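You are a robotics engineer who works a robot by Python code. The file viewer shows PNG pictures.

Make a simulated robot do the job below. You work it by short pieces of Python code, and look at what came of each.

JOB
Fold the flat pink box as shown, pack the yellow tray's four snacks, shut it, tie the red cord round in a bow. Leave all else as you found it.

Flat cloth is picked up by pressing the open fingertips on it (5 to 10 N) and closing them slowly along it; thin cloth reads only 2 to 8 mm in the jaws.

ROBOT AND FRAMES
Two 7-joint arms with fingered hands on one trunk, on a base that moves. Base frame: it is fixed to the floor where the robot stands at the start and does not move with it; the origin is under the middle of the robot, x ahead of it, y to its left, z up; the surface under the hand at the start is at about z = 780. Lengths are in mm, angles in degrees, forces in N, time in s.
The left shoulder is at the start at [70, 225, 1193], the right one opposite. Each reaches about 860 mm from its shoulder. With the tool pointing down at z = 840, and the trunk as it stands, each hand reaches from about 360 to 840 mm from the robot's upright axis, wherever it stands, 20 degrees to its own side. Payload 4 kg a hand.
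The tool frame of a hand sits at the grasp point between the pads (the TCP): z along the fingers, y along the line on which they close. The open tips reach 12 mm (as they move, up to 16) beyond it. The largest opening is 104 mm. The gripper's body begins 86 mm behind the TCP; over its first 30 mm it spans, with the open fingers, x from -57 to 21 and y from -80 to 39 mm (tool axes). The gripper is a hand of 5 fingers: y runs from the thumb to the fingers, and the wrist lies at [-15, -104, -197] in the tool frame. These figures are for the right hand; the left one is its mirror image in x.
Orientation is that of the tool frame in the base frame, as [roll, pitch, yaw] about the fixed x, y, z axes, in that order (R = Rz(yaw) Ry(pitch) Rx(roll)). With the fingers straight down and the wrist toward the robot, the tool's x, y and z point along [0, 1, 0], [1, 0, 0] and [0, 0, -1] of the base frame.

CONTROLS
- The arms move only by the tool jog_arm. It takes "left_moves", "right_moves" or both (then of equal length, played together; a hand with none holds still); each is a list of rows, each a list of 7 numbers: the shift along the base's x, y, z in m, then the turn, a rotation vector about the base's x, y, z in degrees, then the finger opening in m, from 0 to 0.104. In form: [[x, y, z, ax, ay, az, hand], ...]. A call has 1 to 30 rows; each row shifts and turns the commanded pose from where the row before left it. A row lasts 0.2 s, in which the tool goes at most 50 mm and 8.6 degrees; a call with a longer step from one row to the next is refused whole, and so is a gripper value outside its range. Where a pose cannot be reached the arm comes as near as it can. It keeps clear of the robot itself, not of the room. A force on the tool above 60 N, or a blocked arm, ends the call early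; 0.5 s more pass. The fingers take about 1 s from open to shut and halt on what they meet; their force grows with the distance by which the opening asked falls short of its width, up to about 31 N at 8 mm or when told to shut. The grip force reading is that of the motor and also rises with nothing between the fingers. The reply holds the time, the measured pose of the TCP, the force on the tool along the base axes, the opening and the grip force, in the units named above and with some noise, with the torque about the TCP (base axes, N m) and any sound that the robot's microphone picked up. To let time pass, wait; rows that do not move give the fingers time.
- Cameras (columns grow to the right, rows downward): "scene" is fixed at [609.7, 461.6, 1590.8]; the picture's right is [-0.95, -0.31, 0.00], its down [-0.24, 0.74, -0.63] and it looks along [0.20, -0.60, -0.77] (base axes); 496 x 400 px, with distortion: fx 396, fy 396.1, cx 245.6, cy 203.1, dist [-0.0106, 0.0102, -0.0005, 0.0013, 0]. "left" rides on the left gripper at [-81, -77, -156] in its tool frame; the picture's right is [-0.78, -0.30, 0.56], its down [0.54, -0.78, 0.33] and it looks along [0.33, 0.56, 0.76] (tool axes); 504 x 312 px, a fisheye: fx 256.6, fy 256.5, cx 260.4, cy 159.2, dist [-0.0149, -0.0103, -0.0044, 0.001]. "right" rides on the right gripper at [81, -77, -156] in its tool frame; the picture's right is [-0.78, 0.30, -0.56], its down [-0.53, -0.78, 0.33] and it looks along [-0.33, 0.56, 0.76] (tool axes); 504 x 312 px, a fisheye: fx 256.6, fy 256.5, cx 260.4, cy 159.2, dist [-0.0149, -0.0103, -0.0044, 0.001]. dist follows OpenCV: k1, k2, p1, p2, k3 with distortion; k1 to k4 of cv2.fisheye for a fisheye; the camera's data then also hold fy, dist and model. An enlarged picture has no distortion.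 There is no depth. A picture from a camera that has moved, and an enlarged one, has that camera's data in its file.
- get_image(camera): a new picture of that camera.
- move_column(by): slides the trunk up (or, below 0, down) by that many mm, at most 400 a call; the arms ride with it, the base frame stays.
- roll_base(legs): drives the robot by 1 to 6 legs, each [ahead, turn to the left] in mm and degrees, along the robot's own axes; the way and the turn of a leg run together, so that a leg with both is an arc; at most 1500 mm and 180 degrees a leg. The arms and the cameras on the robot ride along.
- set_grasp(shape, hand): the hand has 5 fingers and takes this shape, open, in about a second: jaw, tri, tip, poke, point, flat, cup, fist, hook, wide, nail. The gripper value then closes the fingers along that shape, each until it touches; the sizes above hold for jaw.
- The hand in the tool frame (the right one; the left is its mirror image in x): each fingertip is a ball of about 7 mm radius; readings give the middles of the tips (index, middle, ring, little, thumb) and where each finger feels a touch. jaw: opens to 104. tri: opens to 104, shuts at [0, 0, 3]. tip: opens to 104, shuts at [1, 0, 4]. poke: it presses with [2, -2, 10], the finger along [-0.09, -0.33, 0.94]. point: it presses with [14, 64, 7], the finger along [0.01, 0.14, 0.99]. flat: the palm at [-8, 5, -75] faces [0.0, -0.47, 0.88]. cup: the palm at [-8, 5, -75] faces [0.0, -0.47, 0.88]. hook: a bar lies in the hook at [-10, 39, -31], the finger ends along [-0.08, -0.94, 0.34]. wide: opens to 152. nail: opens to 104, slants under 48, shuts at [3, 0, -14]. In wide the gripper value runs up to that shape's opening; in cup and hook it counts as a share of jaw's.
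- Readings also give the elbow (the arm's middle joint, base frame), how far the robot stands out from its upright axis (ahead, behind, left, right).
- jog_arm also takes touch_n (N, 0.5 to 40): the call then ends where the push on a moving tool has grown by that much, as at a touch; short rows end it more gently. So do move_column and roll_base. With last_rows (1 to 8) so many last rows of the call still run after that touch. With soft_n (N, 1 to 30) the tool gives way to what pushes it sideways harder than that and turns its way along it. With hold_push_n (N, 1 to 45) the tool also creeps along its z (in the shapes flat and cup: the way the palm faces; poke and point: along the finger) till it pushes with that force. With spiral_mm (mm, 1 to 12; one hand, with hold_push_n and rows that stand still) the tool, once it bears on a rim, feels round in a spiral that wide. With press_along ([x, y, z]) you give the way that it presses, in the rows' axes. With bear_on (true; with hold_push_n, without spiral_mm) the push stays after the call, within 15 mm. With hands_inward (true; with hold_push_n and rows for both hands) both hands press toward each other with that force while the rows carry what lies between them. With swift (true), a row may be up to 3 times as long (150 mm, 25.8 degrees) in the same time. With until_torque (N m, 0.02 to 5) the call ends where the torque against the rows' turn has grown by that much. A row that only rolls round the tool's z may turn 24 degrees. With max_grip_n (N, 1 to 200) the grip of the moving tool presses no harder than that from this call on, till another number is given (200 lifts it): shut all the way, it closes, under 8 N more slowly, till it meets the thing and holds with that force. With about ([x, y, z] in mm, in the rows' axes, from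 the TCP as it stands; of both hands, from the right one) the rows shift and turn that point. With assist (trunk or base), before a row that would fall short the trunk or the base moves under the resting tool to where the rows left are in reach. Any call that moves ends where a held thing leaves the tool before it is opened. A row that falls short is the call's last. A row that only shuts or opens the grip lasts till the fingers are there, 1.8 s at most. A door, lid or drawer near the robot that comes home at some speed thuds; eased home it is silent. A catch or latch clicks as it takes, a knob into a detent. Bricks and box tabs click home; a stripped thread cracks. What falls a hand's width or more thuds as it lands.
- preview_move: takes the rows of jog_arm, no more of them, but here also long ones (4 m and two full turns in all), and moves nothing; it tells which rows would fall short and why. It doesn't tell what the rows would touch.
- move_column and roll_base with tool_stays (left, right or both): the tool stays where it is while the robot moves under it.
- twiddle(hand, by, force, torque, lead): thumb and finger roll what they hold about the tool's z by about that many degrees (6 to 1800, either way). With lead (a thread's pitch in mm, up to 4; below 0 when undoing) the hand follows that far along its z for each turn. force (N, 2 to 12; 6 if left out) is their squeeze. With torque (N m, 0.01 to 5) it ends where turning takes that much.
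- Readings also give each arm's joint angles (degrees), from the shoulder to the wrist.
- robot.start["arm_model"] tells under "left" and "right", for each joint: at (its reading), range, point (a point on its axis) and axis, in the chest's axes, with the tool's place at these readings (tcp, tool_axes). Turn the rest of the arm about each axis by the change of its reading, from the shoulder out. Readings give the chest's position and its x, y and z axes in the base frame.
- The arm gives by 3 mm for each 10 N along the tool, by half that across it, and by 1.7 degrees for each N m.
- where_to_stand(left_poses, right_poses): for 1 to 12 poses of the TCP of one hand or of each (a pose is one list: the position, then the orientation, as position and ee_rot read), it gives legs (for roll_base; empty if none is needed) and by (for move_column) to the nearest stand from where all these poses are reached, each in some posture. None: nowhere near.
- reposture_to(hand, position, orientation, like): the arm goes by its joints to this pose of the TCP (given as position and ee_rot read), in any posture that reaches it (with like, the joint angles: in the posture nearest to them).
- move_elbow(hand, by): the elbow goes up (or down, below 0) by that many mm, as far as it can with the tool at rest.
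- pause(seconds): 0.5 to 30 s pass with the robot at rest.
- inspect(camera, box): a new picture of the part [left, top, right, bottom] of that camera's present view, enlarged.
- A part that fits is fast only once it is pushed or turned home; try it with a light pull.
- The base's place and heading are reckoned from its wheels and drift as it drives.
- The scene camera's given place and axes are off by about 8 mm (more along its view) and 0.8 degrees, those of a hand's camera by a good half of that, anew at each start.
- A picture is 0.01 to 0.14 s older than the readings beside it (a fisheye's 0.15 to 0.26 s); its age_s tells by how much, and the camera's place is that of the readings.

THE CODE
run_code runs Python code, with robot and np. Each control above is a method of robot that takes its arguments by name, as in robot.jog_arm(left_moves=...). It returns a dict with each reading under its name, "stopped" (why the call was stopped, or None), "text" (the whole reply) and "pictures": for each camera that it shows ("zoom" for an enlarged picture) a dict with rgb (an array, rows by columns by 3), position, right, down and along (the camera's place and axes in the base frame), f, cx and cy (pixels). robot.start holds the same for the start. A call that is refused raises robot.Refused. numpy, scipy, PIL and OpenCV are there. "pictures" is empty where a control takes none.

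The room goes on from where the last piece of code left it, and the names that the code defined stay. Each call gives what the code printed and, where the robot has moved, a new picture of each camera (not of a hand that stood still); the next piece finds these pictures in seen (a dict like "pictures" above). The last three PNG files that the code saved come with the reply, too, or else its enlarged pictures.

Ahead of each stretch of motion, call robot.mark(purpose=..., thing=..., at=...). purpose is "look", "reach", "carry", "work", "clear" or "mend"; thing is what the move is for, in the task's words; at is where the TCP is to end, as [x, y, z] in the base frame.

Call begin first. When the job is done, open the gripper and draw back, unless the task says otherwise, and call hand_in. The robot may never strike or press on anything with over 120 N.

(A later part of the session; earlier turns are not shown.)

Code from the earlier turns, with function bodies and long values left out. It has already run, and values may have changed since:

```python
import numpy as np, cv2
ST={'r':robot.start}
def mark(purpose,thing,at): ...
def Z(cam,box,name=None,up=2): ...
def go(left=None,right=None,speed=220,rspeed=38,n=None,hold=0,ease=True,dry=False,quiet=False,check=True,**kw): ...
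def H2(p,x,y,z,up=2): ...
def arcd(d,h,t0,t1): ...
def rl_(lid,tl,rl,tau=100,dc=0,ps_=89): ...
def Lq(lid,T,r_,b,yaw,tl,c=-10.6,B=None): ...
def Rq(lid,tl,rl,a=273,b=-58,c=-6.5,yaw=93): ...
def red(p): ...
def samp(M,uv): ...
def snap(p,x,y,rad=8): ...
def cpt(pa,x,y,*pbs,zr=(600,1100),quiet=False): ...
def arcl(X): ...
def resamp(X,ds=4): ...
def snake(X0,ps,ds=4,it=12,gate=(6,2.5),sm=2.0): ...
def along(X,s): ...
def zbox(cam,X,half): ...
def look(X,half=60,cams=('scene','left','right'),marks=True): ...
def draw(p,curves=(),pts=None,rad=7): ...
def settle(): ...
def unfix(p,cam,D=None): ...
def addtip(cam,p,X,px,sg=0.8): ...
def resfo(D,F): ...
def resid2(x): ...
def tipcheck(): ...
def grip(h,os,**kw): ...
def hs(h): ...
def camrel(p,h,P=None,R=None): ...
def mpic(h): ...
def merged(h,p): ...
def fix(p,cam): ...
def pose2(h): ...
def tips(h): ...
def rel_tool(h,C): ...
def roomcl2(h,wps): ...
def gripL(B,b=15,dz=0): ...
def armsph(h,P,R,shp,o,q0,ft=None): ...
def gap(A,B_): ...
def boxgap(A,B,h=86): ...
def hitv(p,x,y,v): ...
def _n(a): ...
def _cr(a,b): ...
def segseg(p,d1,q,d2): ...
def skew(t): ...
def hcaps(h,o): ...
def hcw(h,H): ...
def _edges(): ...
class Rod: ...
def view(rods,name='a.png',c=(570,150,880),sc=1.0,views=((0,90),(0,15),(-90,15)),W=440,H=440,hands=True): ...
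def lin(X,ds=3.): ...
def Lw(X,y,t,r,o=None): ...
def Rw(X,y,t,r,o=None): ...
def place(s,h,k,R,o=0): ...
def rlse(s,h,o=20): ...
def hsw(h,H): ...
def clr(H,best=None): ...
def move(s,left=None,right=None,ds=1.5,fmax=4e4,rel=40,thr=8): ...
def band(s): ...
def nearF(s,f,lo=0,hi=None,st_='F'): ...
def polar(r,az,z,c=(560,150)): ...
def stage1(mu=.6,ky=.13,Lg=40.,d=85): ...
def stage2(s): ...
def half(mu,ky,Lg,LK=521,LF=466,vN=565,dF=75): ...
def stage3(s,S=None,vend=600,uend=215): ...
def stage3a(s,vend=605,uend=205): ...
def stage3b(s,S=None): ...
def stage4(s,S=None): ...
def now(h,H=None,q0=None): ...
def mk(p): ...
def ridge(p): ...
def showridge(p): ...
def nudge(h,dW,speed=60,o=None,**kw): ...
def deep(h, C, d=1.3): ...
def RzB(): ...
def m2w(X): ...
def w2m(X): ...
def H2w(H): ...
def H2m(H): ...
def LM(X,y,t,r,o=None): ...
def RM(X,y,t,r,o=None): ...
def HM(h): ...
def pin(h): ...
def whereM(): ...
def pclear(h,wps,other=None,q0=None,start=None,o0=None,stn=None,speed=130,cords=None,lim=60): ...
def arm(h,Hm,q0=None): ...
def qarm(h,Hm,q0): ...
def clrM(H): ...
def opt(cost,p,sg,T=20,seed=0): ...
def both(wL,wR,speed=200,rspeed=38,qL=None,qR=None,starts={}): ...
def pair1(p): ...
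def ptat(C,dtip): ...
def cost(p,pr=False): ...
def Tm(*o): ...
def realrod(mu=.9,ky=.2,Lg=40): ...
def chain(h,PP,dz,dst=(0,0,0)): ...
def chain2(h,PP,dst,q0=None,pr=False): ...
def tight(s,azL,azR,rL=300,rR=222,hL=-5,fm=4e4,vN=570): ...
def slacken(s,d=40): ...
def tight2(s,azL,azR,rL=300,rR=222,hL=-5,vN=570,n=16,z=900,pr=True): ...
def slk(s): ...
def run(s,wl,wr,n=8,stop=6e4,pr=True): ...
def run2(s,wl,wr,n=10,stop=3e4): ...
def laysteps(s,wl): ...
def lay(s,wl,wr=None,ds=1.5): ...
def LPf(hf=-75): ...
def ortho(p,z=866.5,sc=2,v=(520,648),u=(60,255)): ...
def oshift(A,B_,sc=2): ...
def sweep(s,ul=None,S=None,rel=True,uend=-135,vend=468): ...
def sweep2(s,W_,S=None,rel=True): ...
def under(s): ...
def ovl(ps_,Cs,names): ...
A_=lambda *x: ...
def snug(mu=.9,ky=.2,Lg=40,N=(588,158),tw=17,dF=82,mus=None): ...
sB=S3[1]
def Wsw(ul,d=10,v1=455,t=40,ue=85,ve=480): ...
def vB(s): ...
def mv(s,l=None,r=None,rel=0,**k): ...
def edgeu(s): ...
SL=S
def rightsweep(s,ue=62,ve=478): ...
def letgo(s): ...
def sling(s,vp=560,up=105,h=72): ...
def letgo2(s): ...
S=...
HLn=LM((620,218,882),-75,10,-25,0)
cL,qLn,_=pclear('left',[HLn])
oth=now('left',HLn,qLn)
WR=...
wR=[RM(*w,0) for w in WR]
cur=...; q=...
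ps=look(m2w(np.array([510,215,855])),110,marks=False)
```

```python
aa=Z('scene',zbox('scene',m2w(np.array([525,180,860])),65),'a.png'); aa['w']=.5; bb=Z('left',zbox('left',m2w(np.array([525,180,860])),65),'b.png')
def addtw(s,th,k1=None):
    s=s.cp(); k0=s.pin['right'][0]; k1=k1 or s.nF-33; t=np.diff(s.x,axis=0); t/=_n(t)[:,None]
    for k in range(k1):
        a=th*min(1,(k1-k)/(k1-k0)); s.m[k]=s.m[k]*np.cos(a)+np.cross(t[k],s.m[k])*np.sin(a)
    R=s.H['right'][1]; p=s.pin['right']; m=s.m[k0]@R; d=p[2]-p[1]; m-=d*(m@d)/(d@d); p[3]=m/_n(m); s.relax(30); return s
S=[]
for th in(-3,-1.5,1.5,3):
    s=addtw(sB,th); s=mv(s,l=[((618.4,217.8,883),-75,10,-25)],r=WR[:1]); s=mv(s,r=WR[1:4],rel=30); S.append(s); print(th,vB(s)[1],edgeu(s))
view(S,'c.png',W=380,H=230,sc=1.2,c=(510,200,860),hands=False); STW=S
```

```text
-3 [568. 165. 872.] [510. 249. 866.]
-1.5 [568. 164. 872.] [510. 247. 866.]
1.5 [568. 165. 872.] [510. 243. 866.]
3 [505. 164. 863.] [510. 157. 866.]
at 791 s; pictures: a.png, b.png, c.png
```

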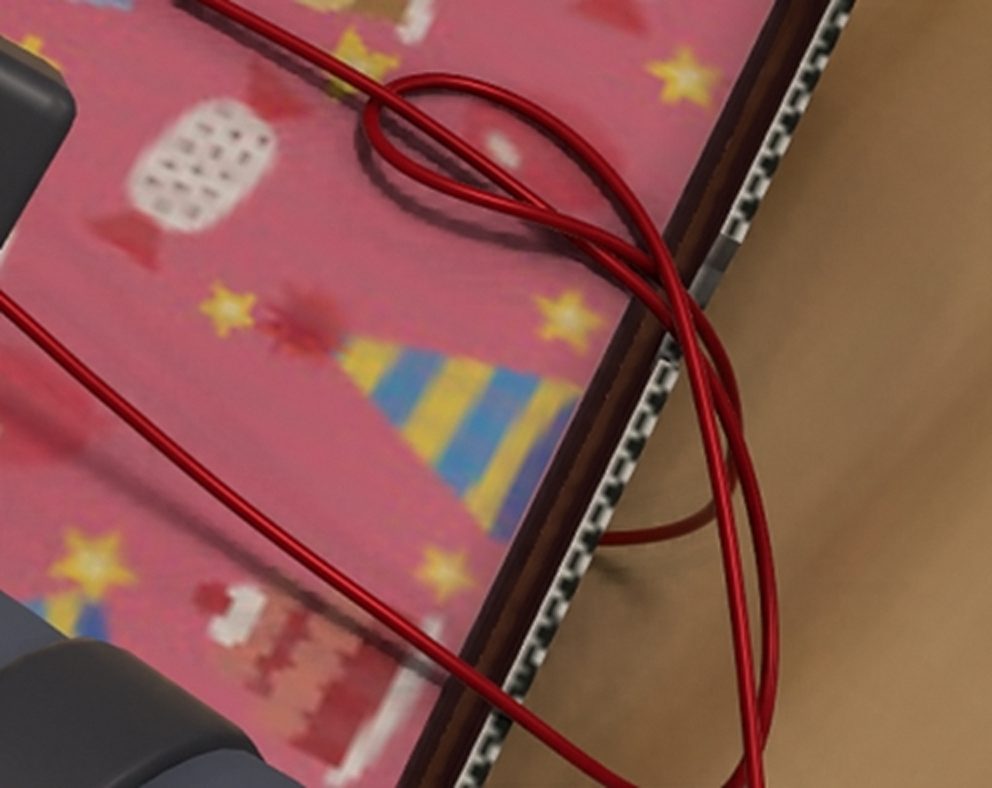

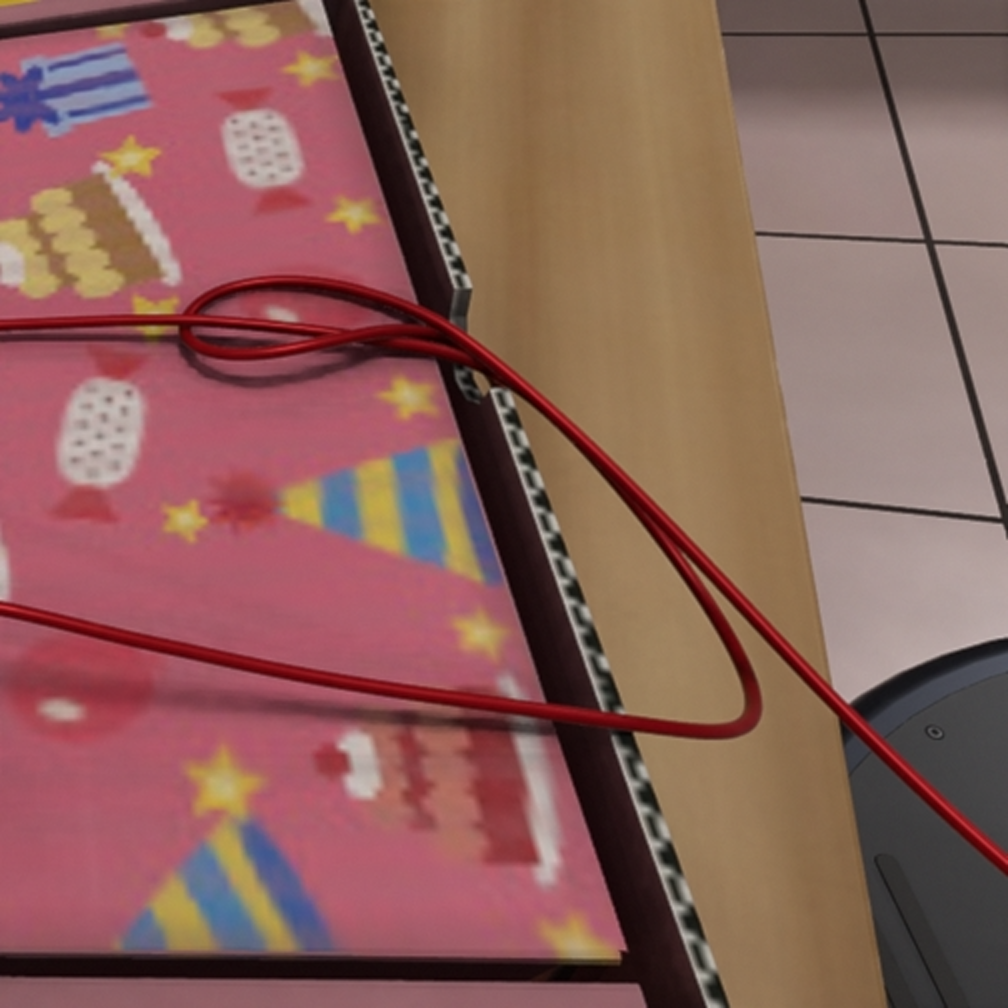

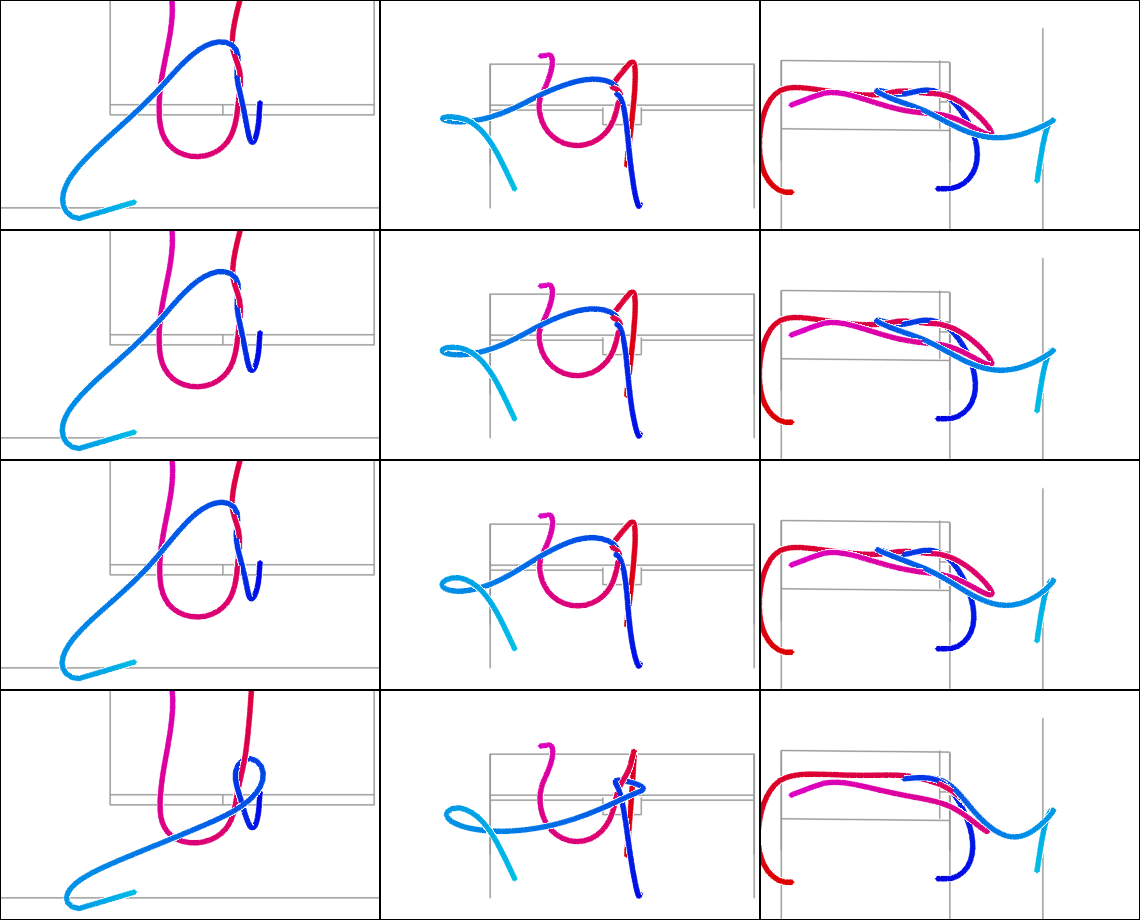

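```python
sW=STW[3]
def endp(h=15): return [((450,290,990),h,20,15),((428,295,880),15,25,15)]
C={'a':[((450,260,1000),15,25,15),((520,230,1100),20,30,25)]+endp(),
   'b':[((450,300,980),15,25,15),((500,320,1040),20,30,25)]+endp(),
   'c':[((460,230,1000),15,25,15),((560,170,1115),20,30,25),((530,240,1095),20,30,25)]+endp(),
   'd':[((450,260,1000),40,25,15),((520,230,1100),70,20,15),((470,290,1030),70,15,15)]+endp(60),
   'e':[((450,260,1000),0,25,15),((520,230,1100),-25,25,25),((470,290,1030),-25,25,25)]+endp(-20)}
S=[]
for k,w in C.items():
    s=mv(sW,r=w,rel=30,fmax=8e3); S.append(s); print(k,vB(s)[1],edgeu(s),slk(s))
view(S,'c.png',W=380,H=230,sc=1.2,c=(510,200,860),hands=False)
```

```text
a [544. 171. 876.] [509. 248. 865.] (11, 15, [520, 165, 868])
b [517. 168. 870.] [510. 192. 871.] (12, 24, [507, 164, 851])
c [560. 170. 873.] [510. 252. 866.] (7, 14, [538, 165, 870])
d [544. 172. 876.] [510. 237. 866.] (11, 17, [522, 166, 869])
e [546. 170. 875.] [509. 262. 865.] (10, 15, [522, 164, 869])
at 791 s; pictures: c.png
```

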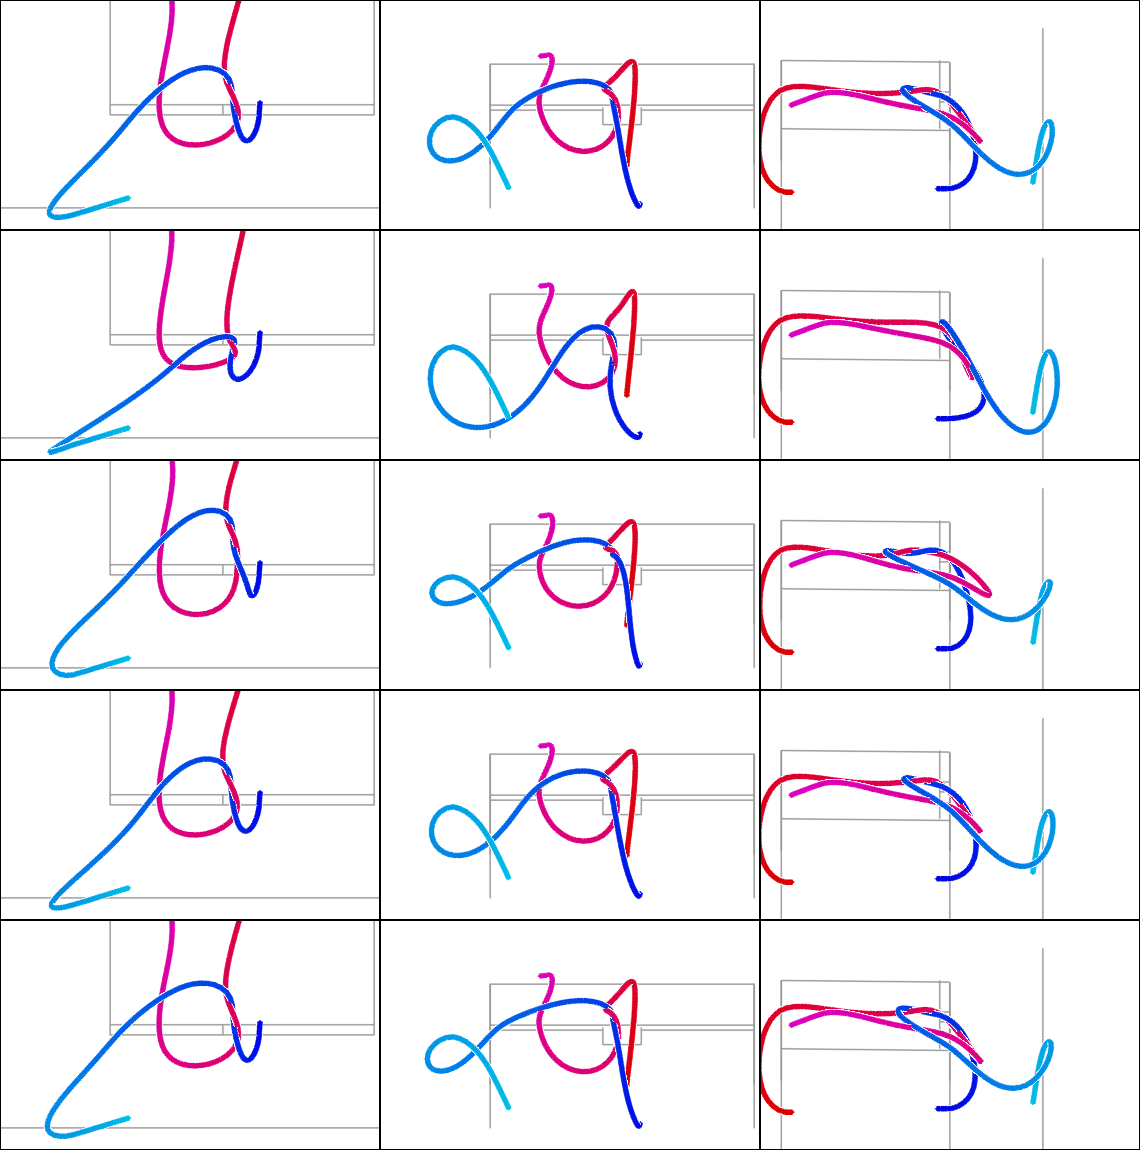

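```python
Xu=Tm((aa,368,125),(bb,183,330)); X1=Tm((aa,470,82),(bb,295,283)); X2=Tm((aa,660,255),(bb,445,325)); X3=Tm((ps[0],668,630),(ps[1],480,250))
Fc=snake(np.array([Xu,X1,X2,m2w(np.array([490,190,855])),m2w(np.array([460,245,852])),m2w(np.array([437,285,868]))]),[aa,bb,ps[0],ps[1]],gate=(10,2.5),it=16); print(w2m(Fc).round()[::4]); ovl([ps[0],ps[1]],[Fc],['a.png','b.png'])
WF=[((455,235,985),15,25,15),((555,172,1090),20,28,25),((535,235,1078),20,28,25),((455,285,985),15,22,15),((428,292,880),15,25,15)]
wR=[RM(*w,0) for w in WF]; q=None; cur=None; oth=now('left')
for w in wR:
    c,q,el=pclear('right',[w],other=oth,q0=q,start=cur,lim=75); cur=w[:2]; print(c,q)
```

```text
[556. 157. 873.] [2. 2.]
[544. 168. 898.] [1.9 1.9]
[516. 156. 870.] [0.1 0.1]
[458. 221. 820.] [5. 5.]
len 214 seen [38 46 50 60] of 60 rms [0.27 0.21 0.26 0.25]
[[543. 151. 878.]
 [550. 157. 884.]
 [550. 156. 884.]
 [542. 152. 879.]
 [529. 150. 873.]
 [515. 155. 866.]
 [503. 166. 861.]
 [495. 180. 858.]
 [488. 195. 855.]
 [481. 209. 853.]
 [474. 222. 851.]
 [468. 235. 850.]
 [461. 248. 850.]
 [454. 262. 853.]
 [446. 277. 860.]]
{'joint': (70, 'q4/4'), 'trunk': (74, 'wrist'), 'other': (41, 'cam/upper')} [ 43.  17. -77. 127.  -9. -86.  81.]
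{'joint': (65, 'q4/4')} [ 54.  32. -59. 124.  20. -66.  75.]
{'other': (64, 'index/cam')} [ 53.  21. -64. 121.  11. -72.  79.]
{'other': (16, 'cam/upper')} [ 47.   9. -79. 119.  -5. -89.  82.]
{'box': (73, 'ring'), 'trunk': (73, 'wrist'), 'other': (12, 'cam/upper')} [ 38.  10. -90. 110. -23. -79.  93.]
at 791 s; pictures: a.png, b.png
```

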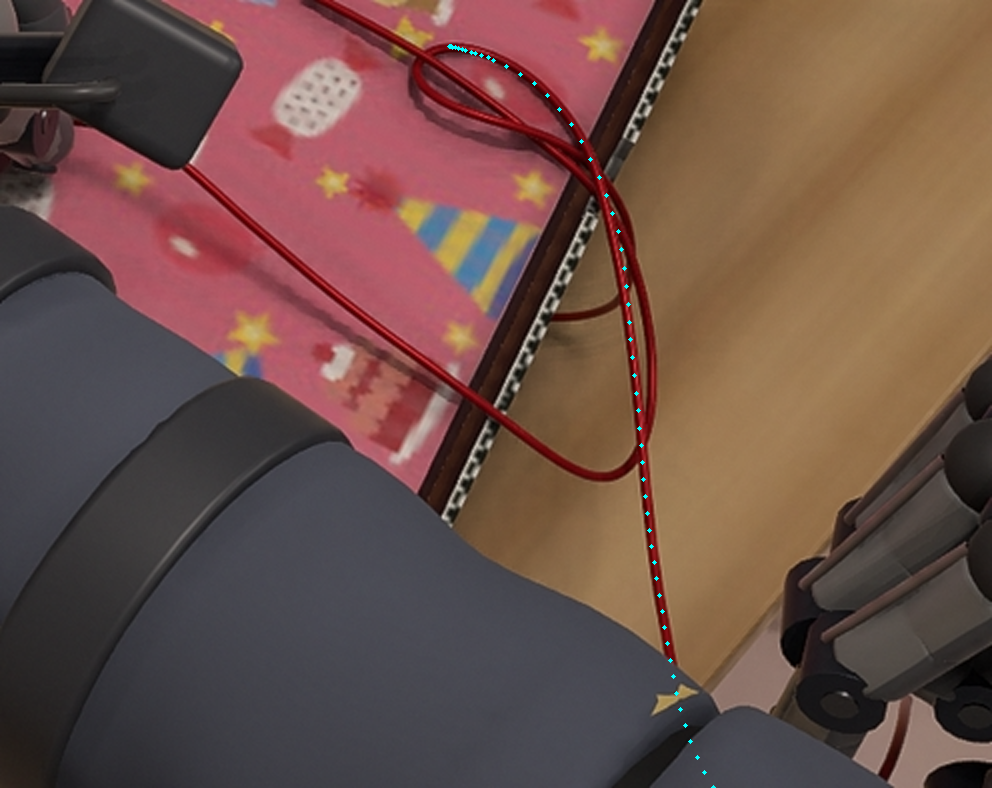

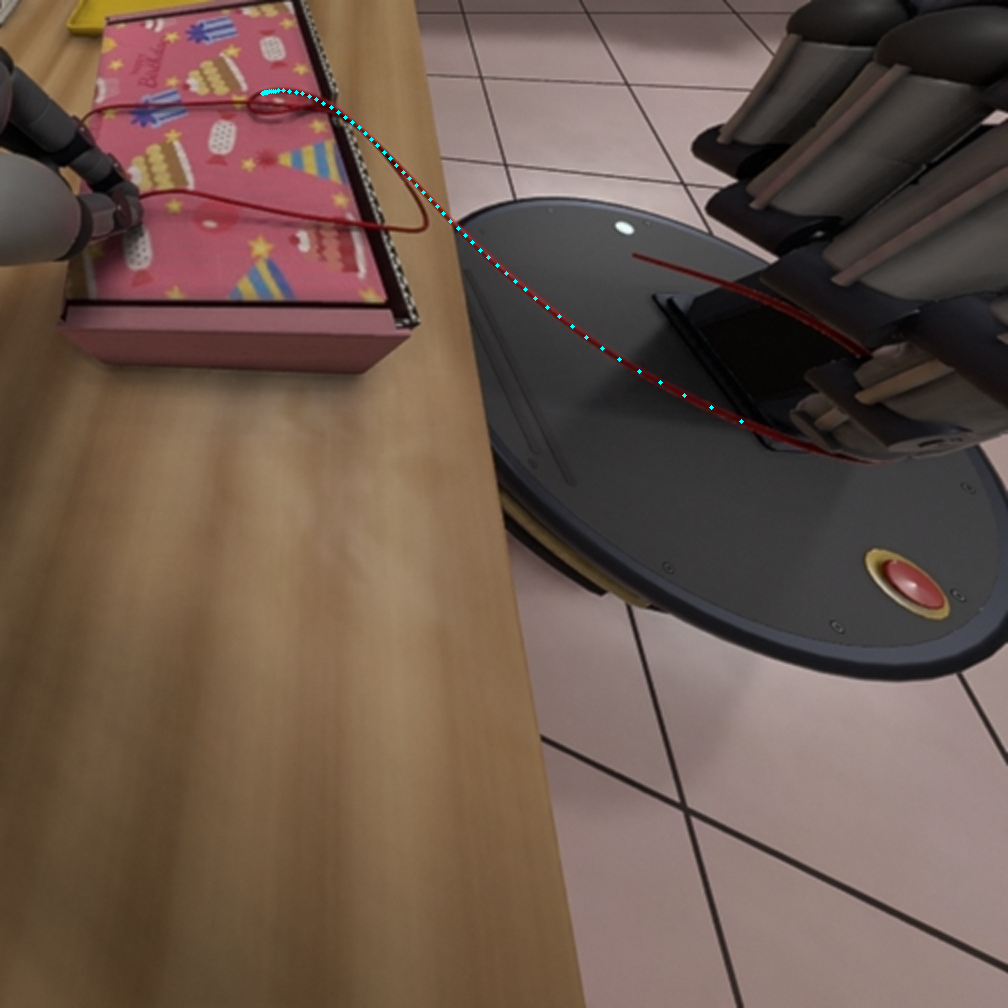

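```python
wR=[RM(*w,0) for w in [((455,235,985),15,25,15),((555,175,1090),20,28,25),((540,232,1080),20,28,25)]]
mark('mend','red cord',wR[-1][0])
r=go(None,wR,speed=110,rspeed=30); settle(); whereM()
ps=look(m2w(np.array([535,185,880])),80,marks=False)
```

```text
R [ 519.   232.7 1082.9] ytr [34.7 27.8 25.1] F [0.7 0.1 0.3] w 0.0 g 2.6 el [ 438 -213 1068] q [ 53  22 -63 120  12 -71  78]
L pinch(M) [618.4 217.7 883.3] ytr [-75.  10. -25.]
R pinch(M) [ 540.5  232.  1079.5] ytr [20. 28. 25.]
at 796 s; pictures: scene, right, a.png, b.png, c.png
```

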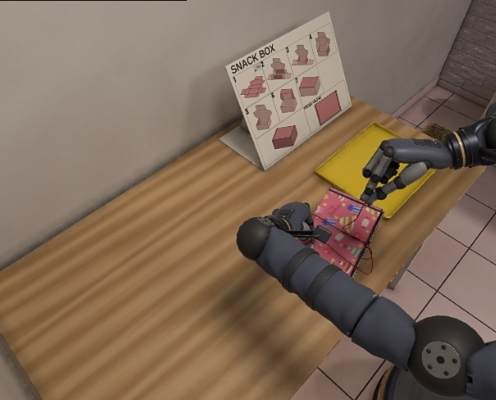

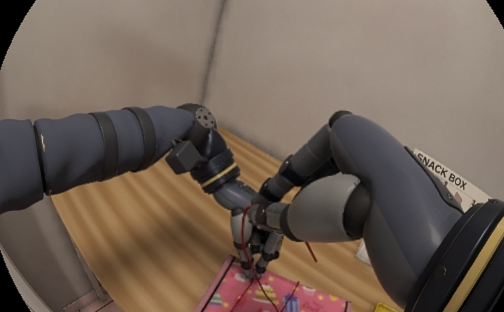

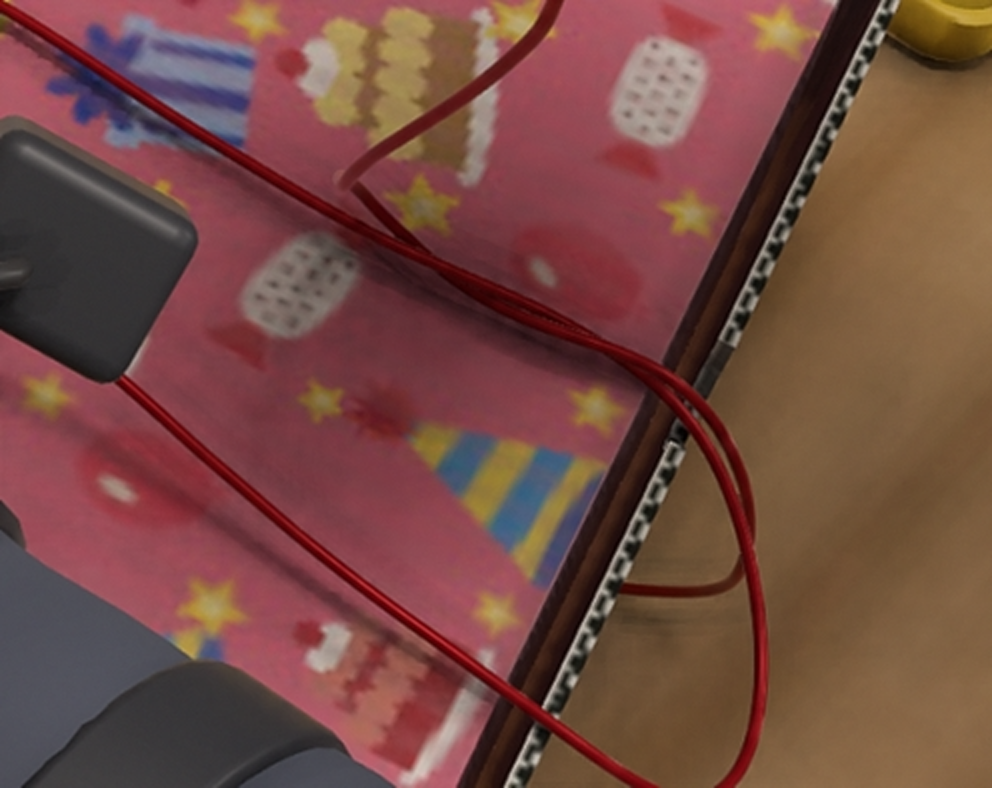

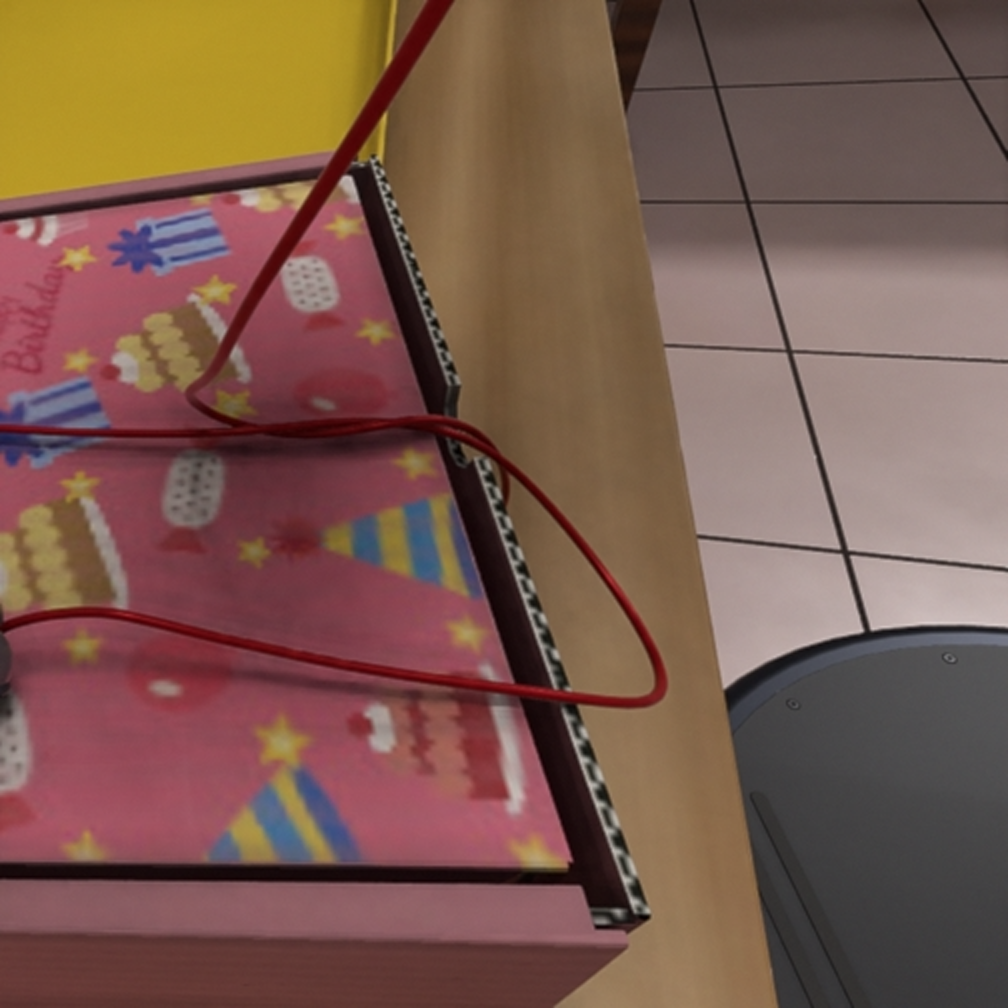

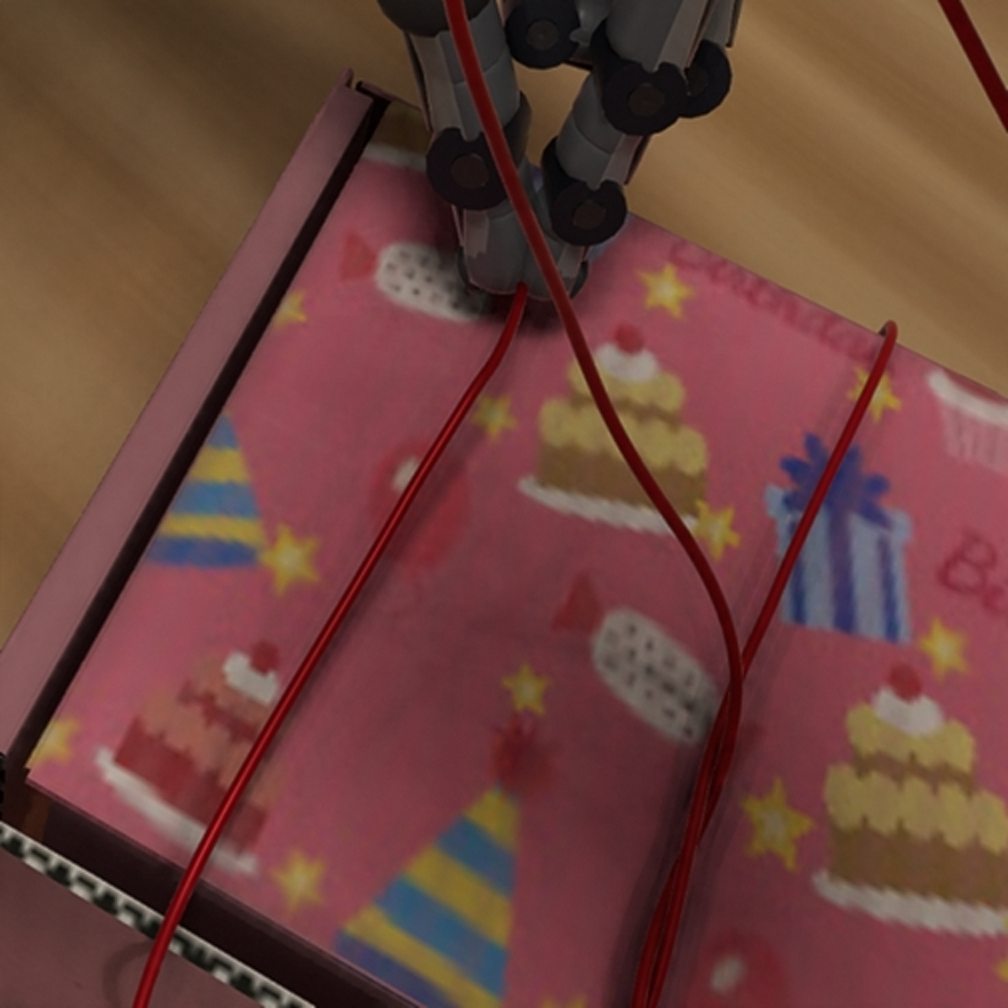

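```python
XR=m2w(pin('right')); pz=look(XR+[0,0,-15],50,cams=('scene','right')); print(ST['r']['right_fingertips'],ST['r']['right_grasp_force'])
```

```text
[[0.9, 5.8, 3.5], [-7.6, -3.4, -51.0], [-24.4, -6.8, -58.7], [-35.6, -8.2, -64.2], [-0.8, -4.9, 3.6]] 3.9
at 796 s; pictures: a.png, c.png
```

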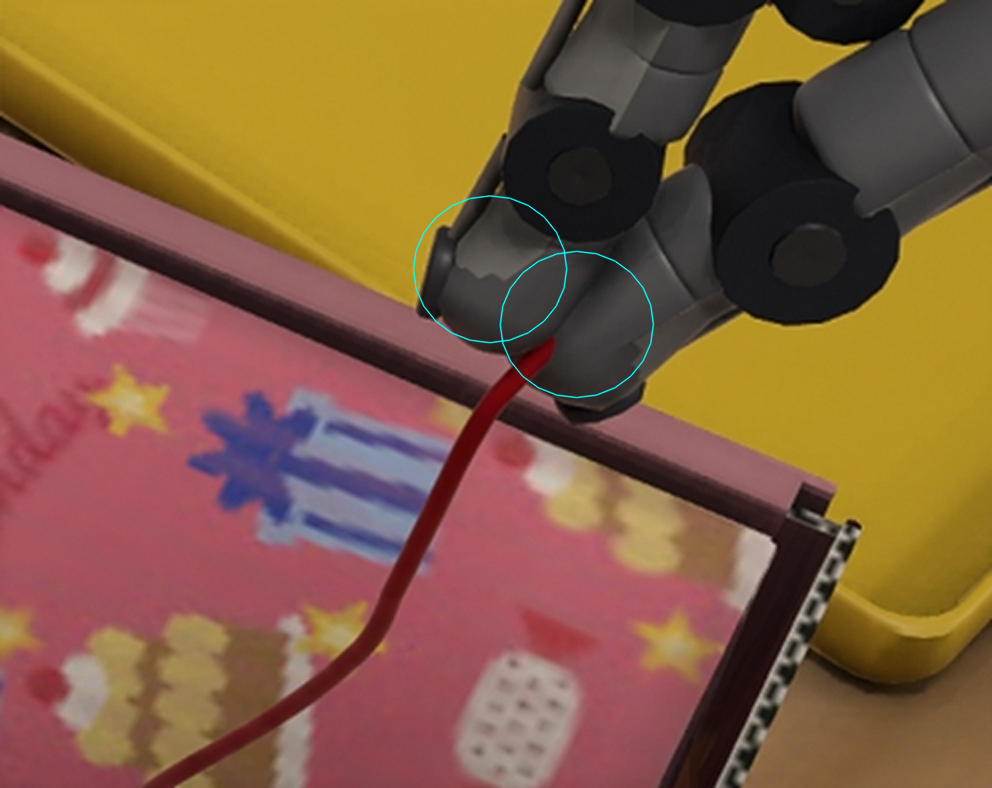

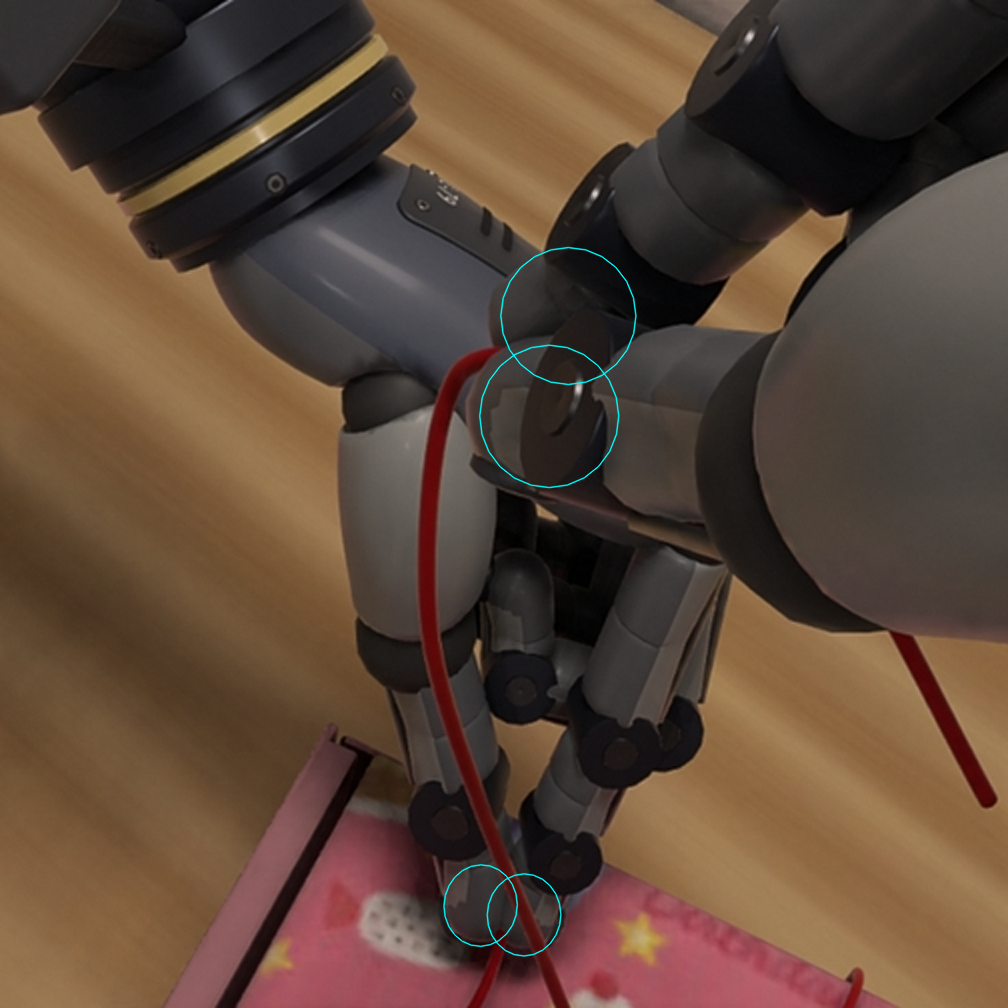

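```python
WF=[((490,275,1010),8,25,28),((450,295,935),6,25,25),((430,295,880),8,25,22)]
wR=[RM(*w,0) for w in WF]; q=None; cur=None; oth=now('left'); ok=True
for w in wR:
    c,q,el=pclear('right',[w],other=oth,q0=q,start=cur,lim=75); cur=w[:2]; print(c,q); ok&=c.get('other',(99,))[0]>25
if ok:
    mark('work','red cord',wR[-1][0])
    r=go(None,wR,speed=90,rspeed=30); settle(); whereM()
    ps=look(m2w(np.array([520,205,860])),85,marks=False)
```

```text
{'other': (54, 'cam/upper')} [ 42.  11. -72. 119. -11. -83.  90.]
{'other': (8, 'cam/upper')} [ 35.   7. -81. 113. -24. -84.  96.]
{'box': (71, 'middle'), 'trunk': (68, 'wrist'), 'other': (14, 'cam/upper')} [ 32.   9. -87. 108. -29. -80.  99.]
at 796 s; pictures: none, as the robot has not moved
```

```python
for h,t,ro in((25,25,25),(30,30,20),(20,35,25),(35,20,25),(20,25,35)):
    WF=[((490,275,1010),h,t,ro),((450,295,935),h,t,ro),((430,295,880),h-5,t,ro-5)]
    print(h,t,ro,pclear('right',[RM(*w,0) for w in WF],other=oth,lim=75)[0])
print(oth[3][-16:].round()[[0,7,15]], w2m(oth[3][-16:]).round()[[0,7,15]])
```

```text
25 25 25 {'box': (66, 'ring'), 'other': (52, 'cam/upper')}
30 30 20 {'box': (69, 'ring'), 'other': (55, 'index/cam')}
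20 35 25 {'trunk': (54, 'wrist'), 'other': (46, 'cam/upper')}
35 20 25 {'box': (58, 'ring'), 'other': (52, 'middle/cam')}
20 25 35 {'box': (63, 'ring'), 'other': (56, 'index/cam')}
[[  43.  256. 1247.]
 [ 304.  346. 1065.]
 [ 609.  403. 1040.]] [[  86.  374. 1247.]
 [ 362.  395. 1065.]
 [ 671.  373. 1040.]]
at 796 s; pictures: none, as the robot has not moved
```

```python
WF=[((490,275,1010),24,25,28),((450,295,935),24,25,26),((430,295,880),20,25,22)]
wR=[RM(*w,0) for w in WF]; print(pclear('right',wR,other=oth,lim=75)[0])
mark('work','red cord',wR[-1][0])
r=go(None,wR,speed=90,rspeed=30); settle(); whereM()
ps=look(m2w(np.array([520,205,860])),85,marks=False)
```

```text
{'box': (65, 'ring'), 'other': (53, 'cam/upper')}
R [394.7 263.6 880.9] ytr [35.  25.2 22.2] F [-0.5 -0.1  0.2] w 0.0 g 4.3 el [ 339 -196  965] q [ 30  14 -81 111 -23 -64  89]
L pinch(M) [618.4 217.7 883.3] ytr [-75.  10. -25.]
R pinch(M) [429.  293.8 878.2] ytr [20. 25. 22.]
at 800 s; pictures: scene, right, a.png, b.png, c.png
```

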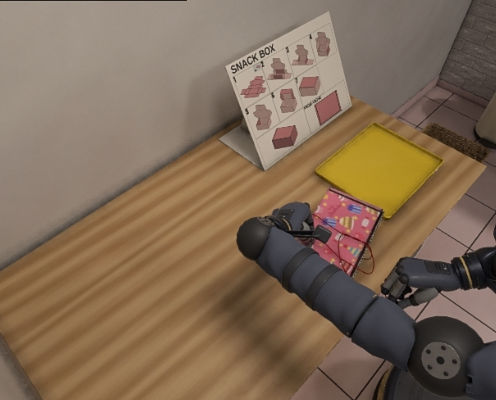

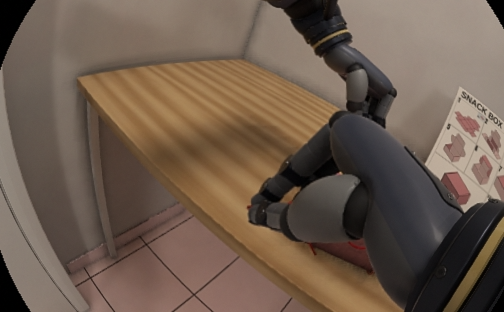

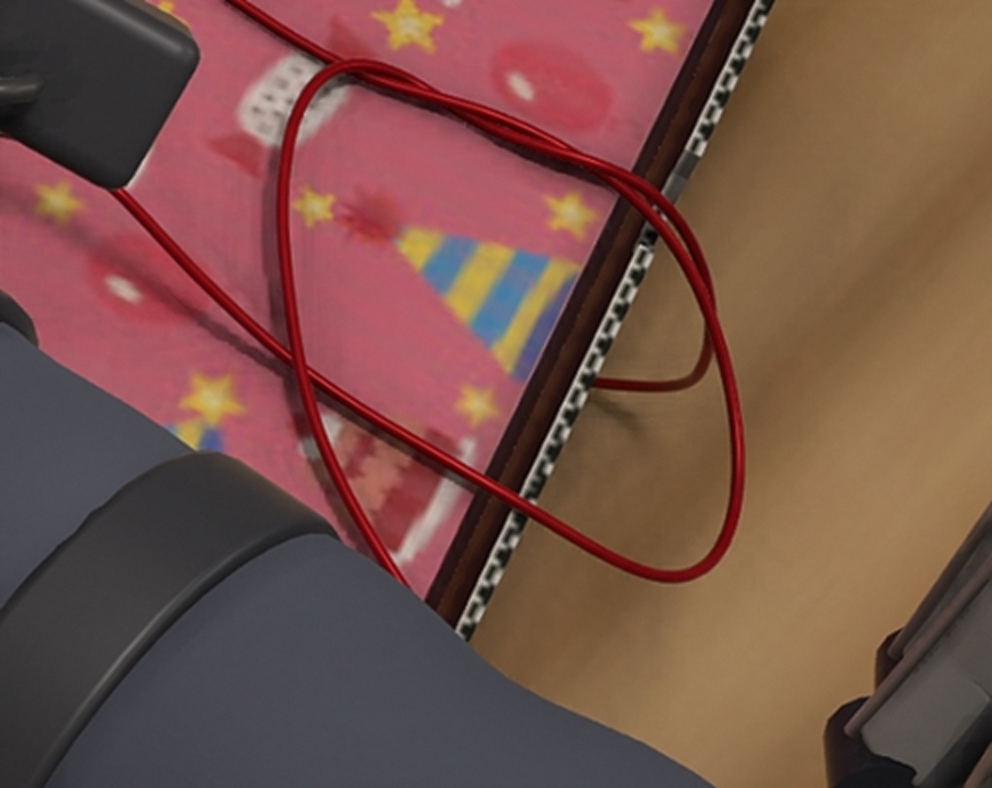

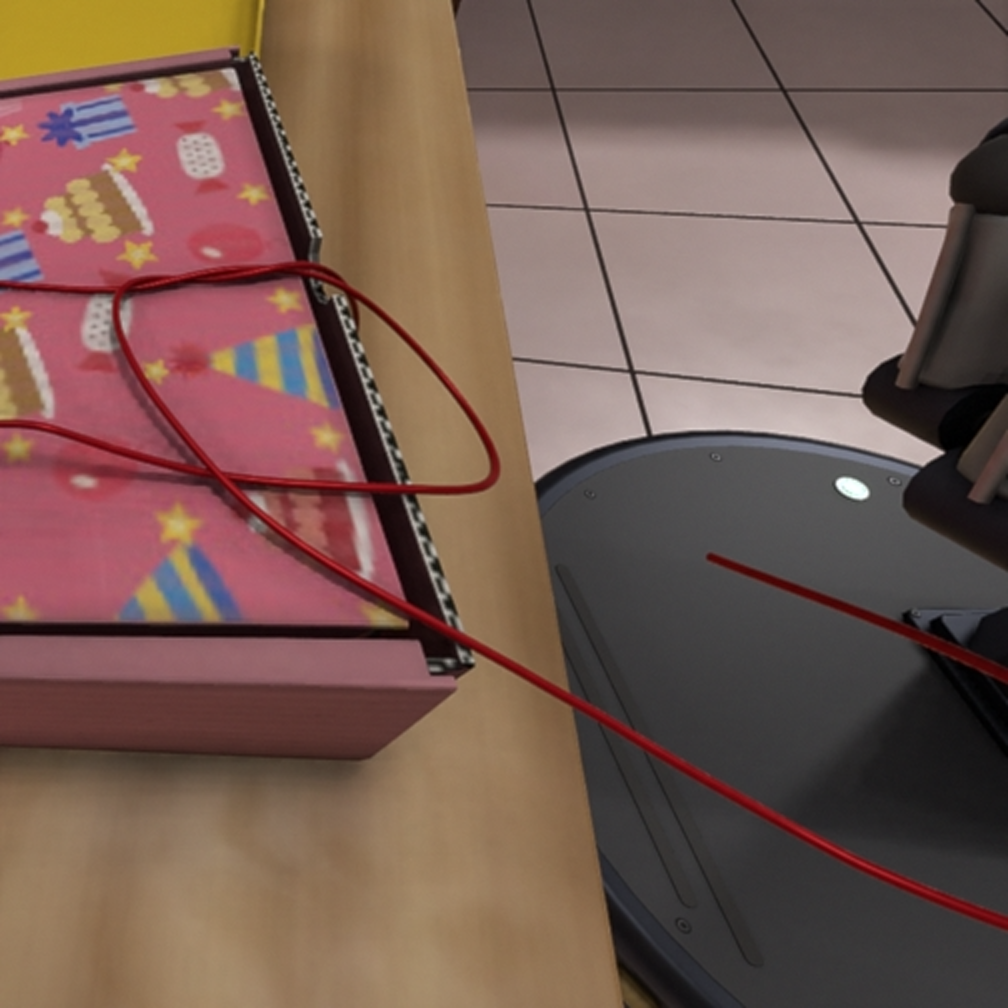

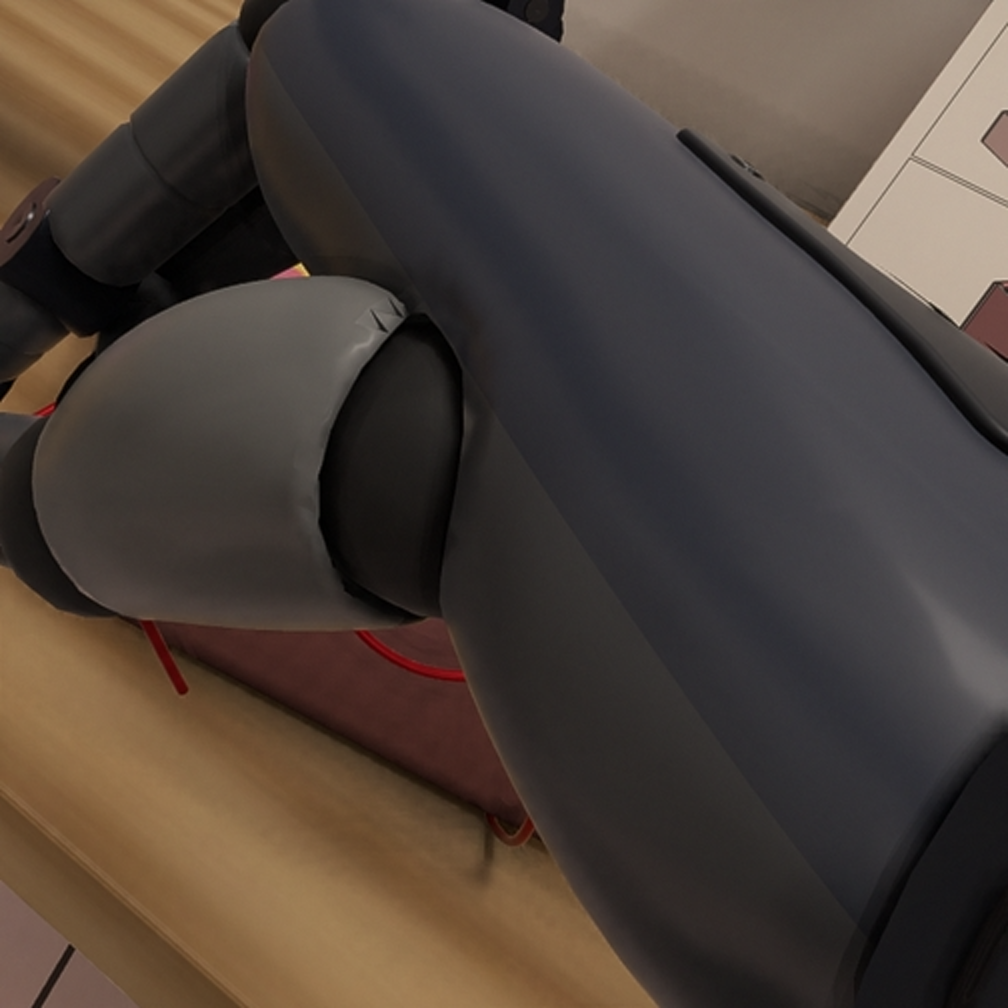

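```python
a,b,c=ps
Fc=snake(np.array([H2(a,345,65,875),H2(a,290,150,873),H2(a,300,370,872),H2(a,400,578,868),m2w(np.array([480,278,864])),m2w(np.array([450,297,868]))]),[a,b],gate=(8,2.5),it=16); print(w2m(Fc).round()[::4])
Xa=Tm((a,690,575),(b,485,487))
Kc=snake(np.r_[m2w(np.array([[530,158,871],[515,161,866],[500,168,856],[486,190,845]])),[Xa],m2w(np.array([[495,220,858],[512,220,867],[555,222,870],[600,215,882]]))],[a,b],gate=(10,2.5),it=18); print(w2m(Kc).round()[::3]); ovl([a,b],[Fc,Kc],['a.png','b.png'])
sX=mv(sW,r=[((455,235,985),15,25,15),((555,175,1100),20,28,25),((540,232,1090),20,28,25)]+WF,rel=30); print(vB(sX),edgeu(sX)); view([sX],'c.png',W=380,H=230,sc=1.2,c=(510,200,860),hands=False)
```

```text
len 190 seen [27 48] of 48 rms [0.3  0.16]
[[568. 166. 875.]
 [569. 182. 876.]
 [565. 198. 876.]
 [558. 213. 875.]
 [549. 227. 874.]
 [539. 239. 873.]
 [526. 249. 872.]
 [513. 258. 871.]
 [499. 267. 869.]
 [487. 275. 866.]
 [474. 283. 863.]
 [460. 290. 859.]]
[482. 211. 841.] [2.4 2.4]
len 215 seen [56 56] of 56 rms [0.19 0.13]
[[524. 168. 881.]
 [515. 164. 872.]
 [506. 163. 863.]
 [496. 167. 855.]
 [488. 175. 848.]
 [482. 185. 843.]
 [479. 197. 842.]
 [480. 207. 843.]
 [485. 215. 847.]
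 [493. 219. 852.]
 [504. 220. 856.]
 [516. 221. 858.]
 [528. 220. 859.]
 [539. 219. 860.]
 [550. 217. 860.]
 [561. 213. 860.]
 [572. 209. 859.]
 [582. 204. 858.]
 [591. 199. 857.]]
(array([515., 159., 868.]), array([561., 168., 872.]), 163) [509. 253. 865.]
at 800 s; pictures: a.png, b.png, c.png
```

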